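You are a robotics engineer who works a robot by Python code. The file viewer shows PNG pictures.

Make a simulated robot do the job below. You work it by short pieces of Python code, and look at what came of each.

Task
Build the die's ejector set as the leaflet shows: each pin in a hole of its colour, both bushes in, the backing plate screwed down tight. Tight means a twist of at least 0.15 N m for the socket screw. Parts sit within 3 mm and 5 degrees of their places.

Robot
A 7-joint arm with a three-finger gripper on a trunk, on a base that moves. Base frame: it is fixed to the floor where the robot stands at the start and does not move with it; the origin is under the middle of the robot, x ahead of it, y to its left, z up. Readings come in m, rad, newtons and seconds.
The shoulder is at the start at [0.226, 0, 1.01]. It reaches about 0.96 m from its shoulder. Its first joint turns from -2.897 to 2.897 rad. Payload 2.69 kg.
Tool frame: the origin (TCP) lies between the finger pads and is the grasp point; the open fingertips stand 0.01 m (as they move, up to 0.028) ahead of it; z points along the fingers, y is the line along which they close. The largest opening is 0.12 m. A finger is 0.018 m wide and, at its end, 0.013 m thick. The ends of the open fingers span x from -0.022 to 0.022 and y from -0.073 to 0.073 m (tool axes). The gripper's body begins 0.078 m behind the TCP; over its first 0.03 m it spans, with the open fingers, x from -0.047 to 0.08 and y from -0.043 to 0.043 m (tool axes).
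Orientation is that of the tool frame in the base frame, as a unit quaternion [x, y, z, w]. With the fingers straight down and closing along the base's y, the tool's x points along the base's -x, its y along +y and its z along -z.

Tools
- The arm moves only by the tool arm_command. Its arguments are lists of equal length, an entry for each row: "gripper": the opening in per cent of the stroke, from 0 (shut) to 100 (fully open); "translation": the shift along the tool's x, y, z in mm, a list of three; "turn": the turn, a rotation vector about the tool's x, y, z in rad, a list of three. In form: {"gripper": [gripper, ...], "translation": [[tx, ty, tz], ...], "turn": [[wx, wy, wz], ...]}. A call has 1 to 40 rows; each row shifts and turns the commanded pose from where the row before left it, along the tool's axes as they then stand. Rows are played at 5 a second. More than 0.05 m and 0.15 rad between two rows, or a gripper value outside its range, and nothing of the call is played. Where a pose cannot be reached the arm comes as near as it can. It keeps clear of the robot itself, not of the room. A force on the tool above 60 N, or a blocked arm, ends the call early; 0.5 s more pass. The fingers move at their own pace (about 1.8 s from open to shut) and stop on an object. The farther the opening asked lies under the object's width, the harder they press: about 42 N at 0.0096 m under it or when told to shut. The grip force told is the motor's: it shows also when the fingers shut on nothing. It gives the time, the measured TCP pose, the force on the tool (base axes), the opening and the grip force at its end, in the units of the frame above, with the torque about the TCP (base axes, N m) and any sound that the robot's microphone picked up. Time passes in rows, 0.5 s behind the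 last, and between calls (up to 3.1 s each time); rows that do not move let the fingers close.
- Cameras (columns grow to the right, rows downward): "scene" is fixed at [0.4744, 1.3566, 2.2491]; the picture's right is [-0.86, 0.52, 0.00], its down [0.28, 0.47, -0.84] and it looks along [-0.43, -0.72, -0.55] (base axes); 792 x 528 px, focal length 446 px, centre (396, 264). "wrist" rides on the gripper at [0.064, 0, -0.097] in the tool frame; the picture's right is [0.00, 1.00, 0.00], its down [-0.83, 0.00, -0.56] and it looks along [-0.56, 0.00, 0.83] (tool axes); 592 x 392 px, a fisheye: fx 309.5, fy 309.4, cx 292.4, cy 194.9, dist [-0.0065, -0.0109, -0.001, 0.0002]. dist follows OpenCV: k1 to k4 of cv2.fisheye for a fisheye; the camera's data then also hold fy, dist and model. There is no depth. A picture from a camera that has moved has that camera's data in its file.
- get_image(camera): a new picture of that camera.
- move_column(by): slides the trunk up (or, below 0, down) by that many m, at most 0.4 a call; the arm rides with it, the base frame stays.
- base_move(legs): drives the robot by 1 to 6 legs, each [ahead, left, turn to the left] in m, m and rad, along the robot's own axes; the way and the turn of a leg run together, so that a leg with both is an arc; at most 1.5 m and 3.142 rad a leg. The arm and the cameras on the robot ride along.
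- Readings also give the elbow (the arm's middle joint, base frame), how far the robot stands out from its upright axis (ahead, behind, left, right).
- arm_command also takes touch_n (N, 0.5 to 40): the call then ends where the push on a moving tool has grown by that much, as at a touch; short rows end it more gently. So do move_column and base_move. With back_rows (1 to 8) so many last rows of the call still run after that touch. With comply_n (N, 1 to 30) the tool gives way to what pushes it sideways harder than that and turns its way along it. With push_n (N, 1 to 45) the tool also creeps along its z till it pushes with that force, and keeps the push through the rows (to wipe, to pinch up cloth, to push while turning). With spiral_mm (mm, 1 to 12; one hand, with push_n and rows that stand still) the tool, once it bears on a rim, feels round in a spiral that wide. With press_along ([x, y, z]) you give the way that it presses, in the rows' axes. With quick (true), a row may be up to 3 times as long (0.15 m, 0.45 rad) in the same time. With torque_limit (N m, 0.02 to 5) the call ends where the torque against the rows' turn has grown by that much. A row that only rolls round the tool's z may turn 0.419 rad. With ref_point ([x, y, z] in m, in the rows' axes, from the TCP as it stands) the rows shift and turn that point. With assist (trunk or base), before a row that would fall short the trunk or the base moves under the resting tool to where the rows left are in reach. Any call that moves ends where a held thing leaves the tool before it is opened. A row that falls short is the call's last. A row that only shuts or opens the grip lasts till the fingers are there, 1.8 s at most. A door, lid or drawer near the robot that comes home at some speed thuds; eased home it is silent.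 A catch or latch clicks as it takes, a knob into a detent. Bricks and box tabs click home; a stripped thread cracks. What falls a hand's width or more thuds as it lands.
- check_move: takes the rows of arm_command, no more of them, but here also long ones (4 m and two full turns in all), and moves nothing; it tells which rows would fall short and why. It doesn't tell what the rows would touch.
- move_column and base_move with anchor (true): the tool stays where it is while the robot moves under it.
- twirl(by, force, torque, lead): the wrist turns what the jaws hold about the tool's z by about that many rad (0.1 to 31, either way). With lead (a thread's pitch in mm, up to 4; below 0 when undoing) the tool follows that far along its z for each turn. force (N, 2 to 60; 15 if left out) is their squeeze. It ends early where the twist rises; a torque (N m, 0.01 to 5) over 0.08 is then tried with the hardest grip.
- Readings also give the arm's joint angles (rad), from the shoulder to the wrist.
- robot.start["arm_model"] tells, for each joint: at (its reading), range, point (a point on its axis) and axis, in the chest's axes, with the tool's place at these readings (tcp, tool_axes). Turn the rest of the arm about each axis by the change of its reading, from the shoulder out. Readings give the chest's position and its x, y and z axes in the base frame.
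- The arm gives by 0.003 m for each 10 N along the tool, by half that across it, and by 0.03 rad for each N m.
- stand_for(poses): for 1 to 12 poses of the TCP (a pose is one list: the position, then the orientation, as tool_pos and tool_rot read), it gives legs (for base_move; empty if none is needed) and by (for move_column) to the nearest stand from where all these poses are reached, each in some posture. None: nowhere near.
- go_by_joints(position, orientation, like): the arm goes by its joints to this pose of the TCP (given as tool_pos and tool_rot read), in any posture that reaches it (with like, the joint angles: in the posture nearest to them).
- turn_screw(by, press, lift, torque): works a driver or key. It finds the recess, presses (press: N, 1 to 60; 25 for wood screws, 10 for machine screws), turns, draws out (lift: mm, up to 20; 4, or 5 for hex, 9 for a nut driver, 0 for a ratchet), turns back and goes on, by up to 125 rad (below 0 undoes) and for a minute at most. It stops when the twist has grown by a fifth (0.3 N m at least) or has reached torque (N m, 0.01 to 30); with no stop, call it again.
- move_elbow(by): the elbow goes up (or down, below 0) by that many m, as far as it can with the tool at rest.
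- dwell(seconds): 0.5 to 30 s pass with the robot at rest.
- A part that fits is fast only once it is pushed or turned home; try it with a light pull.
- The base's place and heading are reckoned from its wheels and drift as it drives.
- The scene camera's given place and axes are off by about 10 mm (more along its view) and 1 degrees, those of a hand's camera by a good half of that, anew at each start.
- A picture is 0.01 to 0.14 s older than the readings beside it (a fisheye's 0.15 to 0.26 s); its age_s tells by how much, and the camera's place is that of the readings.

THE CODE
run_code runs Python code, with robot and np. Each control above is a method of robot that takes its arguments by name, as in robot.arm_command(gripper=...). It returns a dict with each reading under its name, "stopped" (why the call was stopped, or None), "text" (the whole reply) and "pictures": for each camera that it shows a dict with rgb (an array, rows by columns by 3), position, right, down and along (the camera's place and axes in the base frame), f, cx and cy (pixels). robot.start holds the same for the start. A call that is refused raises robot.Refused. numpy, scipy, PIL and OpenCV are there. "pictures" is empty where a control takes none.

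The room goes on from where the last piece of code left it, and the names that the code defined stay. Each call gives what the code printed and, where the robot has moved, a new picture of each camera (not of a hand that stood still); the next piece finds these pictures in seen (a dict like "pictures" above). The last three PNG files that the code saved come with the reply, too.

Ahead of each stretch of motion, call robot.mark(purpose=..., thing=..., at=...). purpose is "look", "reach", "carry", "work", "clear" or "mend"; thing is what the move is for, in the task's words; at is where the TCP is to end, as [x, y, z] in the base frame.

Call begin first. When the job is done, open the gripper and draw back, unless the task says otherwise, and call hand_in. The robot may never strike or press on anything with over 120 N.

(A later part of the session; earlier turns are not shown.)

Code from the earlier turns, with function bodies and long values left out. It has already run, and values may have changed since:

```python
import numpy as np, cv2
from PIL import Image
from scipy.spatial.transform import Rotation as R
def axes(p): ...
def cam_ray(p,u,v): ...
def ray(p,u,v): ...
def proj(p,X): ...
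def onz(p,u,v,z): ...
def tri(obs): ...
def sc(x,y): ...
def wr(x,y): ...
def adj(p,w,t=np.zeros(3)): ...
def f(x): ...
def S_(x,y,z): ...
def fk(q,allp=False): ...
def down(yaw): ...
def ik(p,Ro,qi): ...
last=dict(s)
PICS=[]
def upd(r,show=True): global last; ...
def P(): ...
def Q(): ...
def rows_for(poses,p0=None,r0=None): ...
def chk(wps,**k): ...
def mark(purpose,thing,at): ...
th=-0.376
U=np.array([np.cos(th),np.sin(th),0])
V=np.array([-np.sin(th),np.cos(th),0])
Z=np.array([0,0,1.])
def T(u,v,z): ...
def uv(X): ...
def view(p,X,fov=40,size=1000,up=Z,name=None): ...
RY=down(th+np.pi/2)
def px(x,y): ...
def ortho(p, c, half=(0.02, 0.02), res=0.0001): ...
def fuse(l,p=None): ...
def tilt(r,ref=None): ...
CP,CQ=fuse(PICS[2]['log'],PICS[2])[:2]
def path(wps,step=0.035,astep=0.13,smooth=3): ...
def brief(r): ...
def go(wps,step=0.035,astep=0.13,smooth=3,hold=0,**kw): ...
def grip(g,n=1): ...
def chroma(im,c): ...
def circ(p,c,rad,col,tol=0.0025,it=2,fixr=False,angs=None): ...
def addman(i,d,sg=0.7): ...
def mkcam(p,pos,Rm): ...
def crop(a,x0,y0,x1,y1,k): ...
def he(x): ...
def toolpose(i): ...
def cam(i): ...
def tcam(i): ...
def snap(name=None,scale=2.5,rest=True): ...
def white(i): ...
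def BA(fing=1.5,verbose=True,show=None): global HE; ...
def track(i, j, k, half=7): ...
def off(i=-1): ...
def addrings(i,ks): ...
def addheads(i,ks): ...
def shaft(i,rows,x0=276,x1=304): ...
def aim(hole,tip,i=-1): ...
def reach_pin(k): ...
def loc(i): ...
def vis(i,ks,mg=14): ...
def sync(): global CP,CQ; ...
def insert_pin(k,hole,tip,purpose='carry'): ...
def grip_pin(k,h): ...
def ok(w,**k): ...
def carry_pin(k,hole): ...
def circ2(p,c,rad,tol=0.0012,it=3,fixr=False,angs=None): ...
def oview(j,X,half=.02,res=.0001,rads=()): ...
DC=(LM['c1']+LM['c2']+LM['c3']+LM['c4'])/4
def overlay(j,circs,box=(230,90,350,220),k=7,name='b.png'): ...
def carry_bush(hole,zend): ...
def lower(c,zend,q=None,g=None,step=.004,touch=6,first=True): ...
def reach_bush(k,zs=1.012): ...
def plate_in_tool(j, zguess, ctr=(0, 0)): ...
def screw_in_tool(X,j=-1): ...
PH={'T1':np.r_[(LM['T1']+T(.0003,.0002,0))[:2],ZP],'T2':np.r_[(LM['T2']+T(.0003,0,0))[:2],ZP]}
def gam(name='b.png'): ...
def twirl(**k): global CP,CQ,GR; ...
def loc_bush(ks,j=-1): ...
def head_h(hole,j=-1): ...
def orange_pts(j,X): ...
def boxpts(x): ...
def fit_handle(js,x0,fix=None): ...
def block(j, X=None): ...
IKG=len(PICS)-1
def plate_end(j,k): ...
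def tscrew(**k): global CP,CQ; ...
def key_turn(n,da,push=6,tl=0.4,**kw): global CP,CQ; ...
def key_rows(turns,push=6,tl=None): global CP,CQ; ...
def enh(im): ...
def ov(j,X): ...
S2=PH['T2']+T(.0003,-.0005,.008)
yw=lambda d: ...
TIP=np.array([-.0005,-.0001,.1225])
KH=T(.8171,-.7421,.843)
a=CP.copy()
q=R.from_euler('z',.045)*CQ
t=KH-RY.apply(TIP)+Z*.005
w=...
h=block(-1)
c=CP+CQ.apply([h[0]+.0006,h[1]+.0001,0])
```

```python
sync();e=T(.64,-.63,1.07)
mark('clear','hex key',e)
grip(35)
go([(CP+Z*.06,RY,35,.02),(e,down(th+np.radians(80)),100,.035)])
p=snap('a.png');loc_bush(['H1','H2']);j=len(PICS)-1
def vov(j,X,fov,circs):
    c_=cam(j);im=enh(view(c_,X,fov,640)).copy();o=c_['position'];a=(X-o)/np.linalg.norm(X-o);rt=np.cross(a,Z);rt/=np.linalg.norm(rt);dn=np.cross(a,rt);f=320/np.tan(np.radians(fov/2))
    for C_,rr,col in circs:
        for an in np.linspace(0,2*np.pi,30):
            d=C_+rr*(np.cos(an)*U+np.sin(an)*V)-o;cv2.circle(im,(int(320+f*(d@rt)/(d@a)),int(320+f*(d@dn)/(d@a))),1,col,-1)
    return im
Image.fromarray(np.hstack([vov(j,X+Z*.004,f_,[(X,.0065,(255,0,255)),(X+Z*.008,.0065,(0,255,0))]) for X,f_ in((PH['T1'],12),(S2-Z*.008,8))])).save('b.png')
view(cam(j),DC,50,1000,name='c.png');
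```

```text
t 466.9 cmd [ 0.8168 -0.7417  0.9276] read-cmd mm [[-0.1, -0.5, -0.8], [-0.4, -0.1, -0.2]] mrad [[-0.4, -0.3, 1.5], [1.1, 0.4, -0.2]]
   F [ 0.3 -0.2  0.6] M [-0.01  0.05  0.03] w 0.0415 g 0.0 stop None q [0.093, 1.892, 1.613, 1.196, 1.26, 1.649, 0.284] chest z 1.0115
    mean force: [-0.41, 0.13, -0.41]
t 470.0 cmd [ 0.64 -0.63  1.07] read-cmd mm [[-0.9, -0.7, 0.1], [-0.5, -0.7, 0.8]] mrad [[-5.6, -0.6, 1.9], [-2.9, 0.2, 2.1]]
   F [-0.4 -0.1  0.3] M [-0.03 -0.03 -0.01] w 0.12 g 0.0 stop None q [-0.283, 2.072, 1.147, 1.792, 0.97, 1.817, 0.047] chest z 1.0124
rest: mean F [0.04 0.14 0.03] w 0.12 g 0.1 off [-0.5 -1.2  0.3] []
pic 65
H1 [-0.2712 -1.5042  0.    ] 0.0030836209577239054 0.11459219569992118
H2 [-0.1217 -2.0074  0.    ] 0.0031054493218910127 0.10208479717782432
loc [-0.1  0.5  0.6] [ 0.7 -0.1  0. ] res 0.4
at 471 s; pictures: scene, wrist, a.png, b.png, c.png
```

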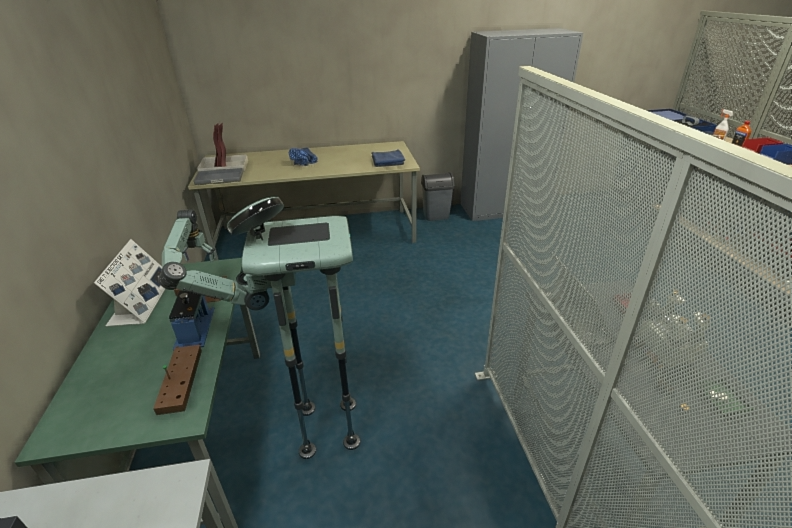

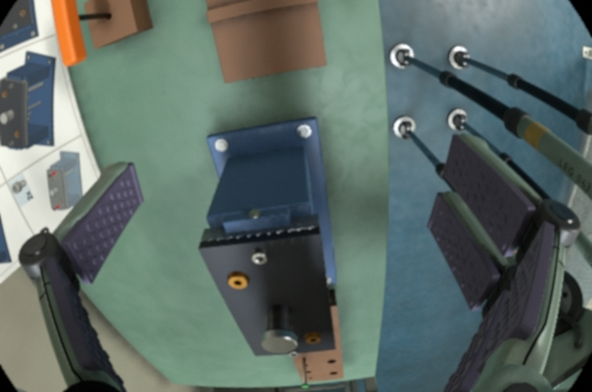

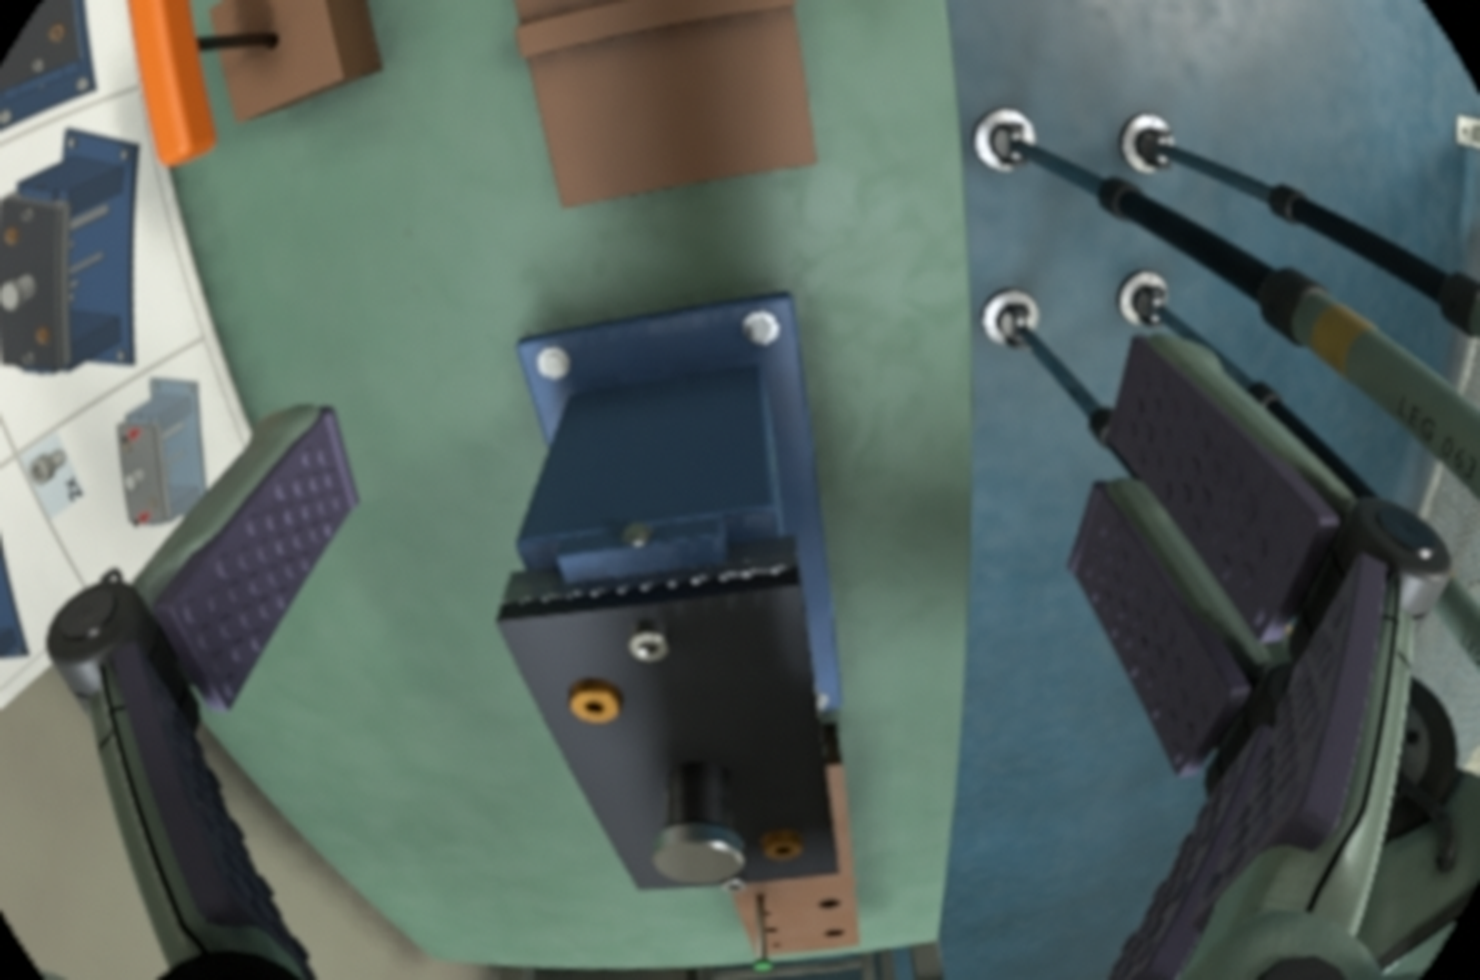

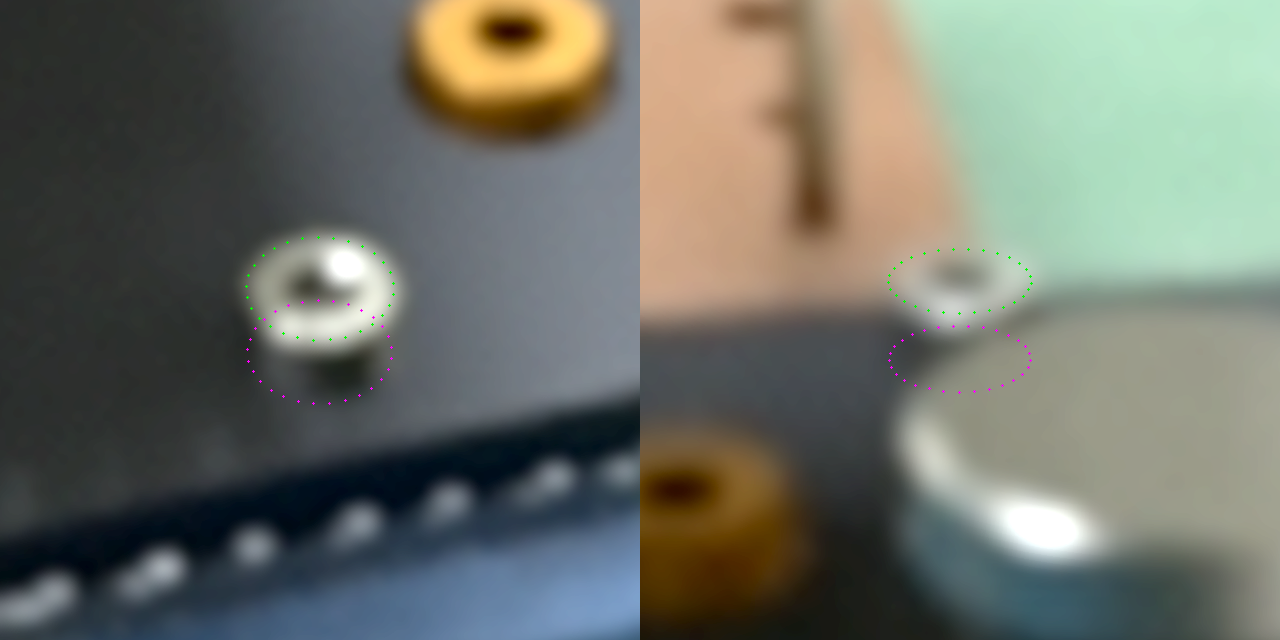

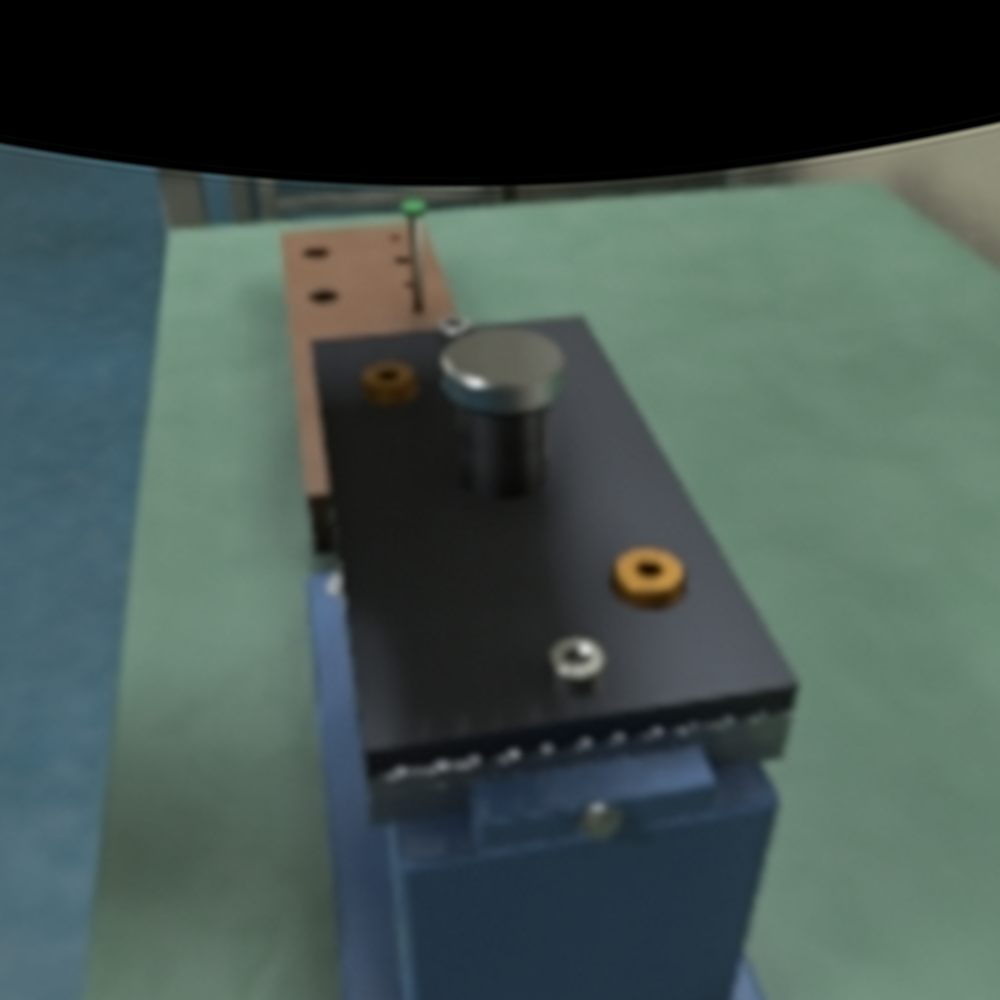

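Request:
hand_in()

```text
Handed in.
```

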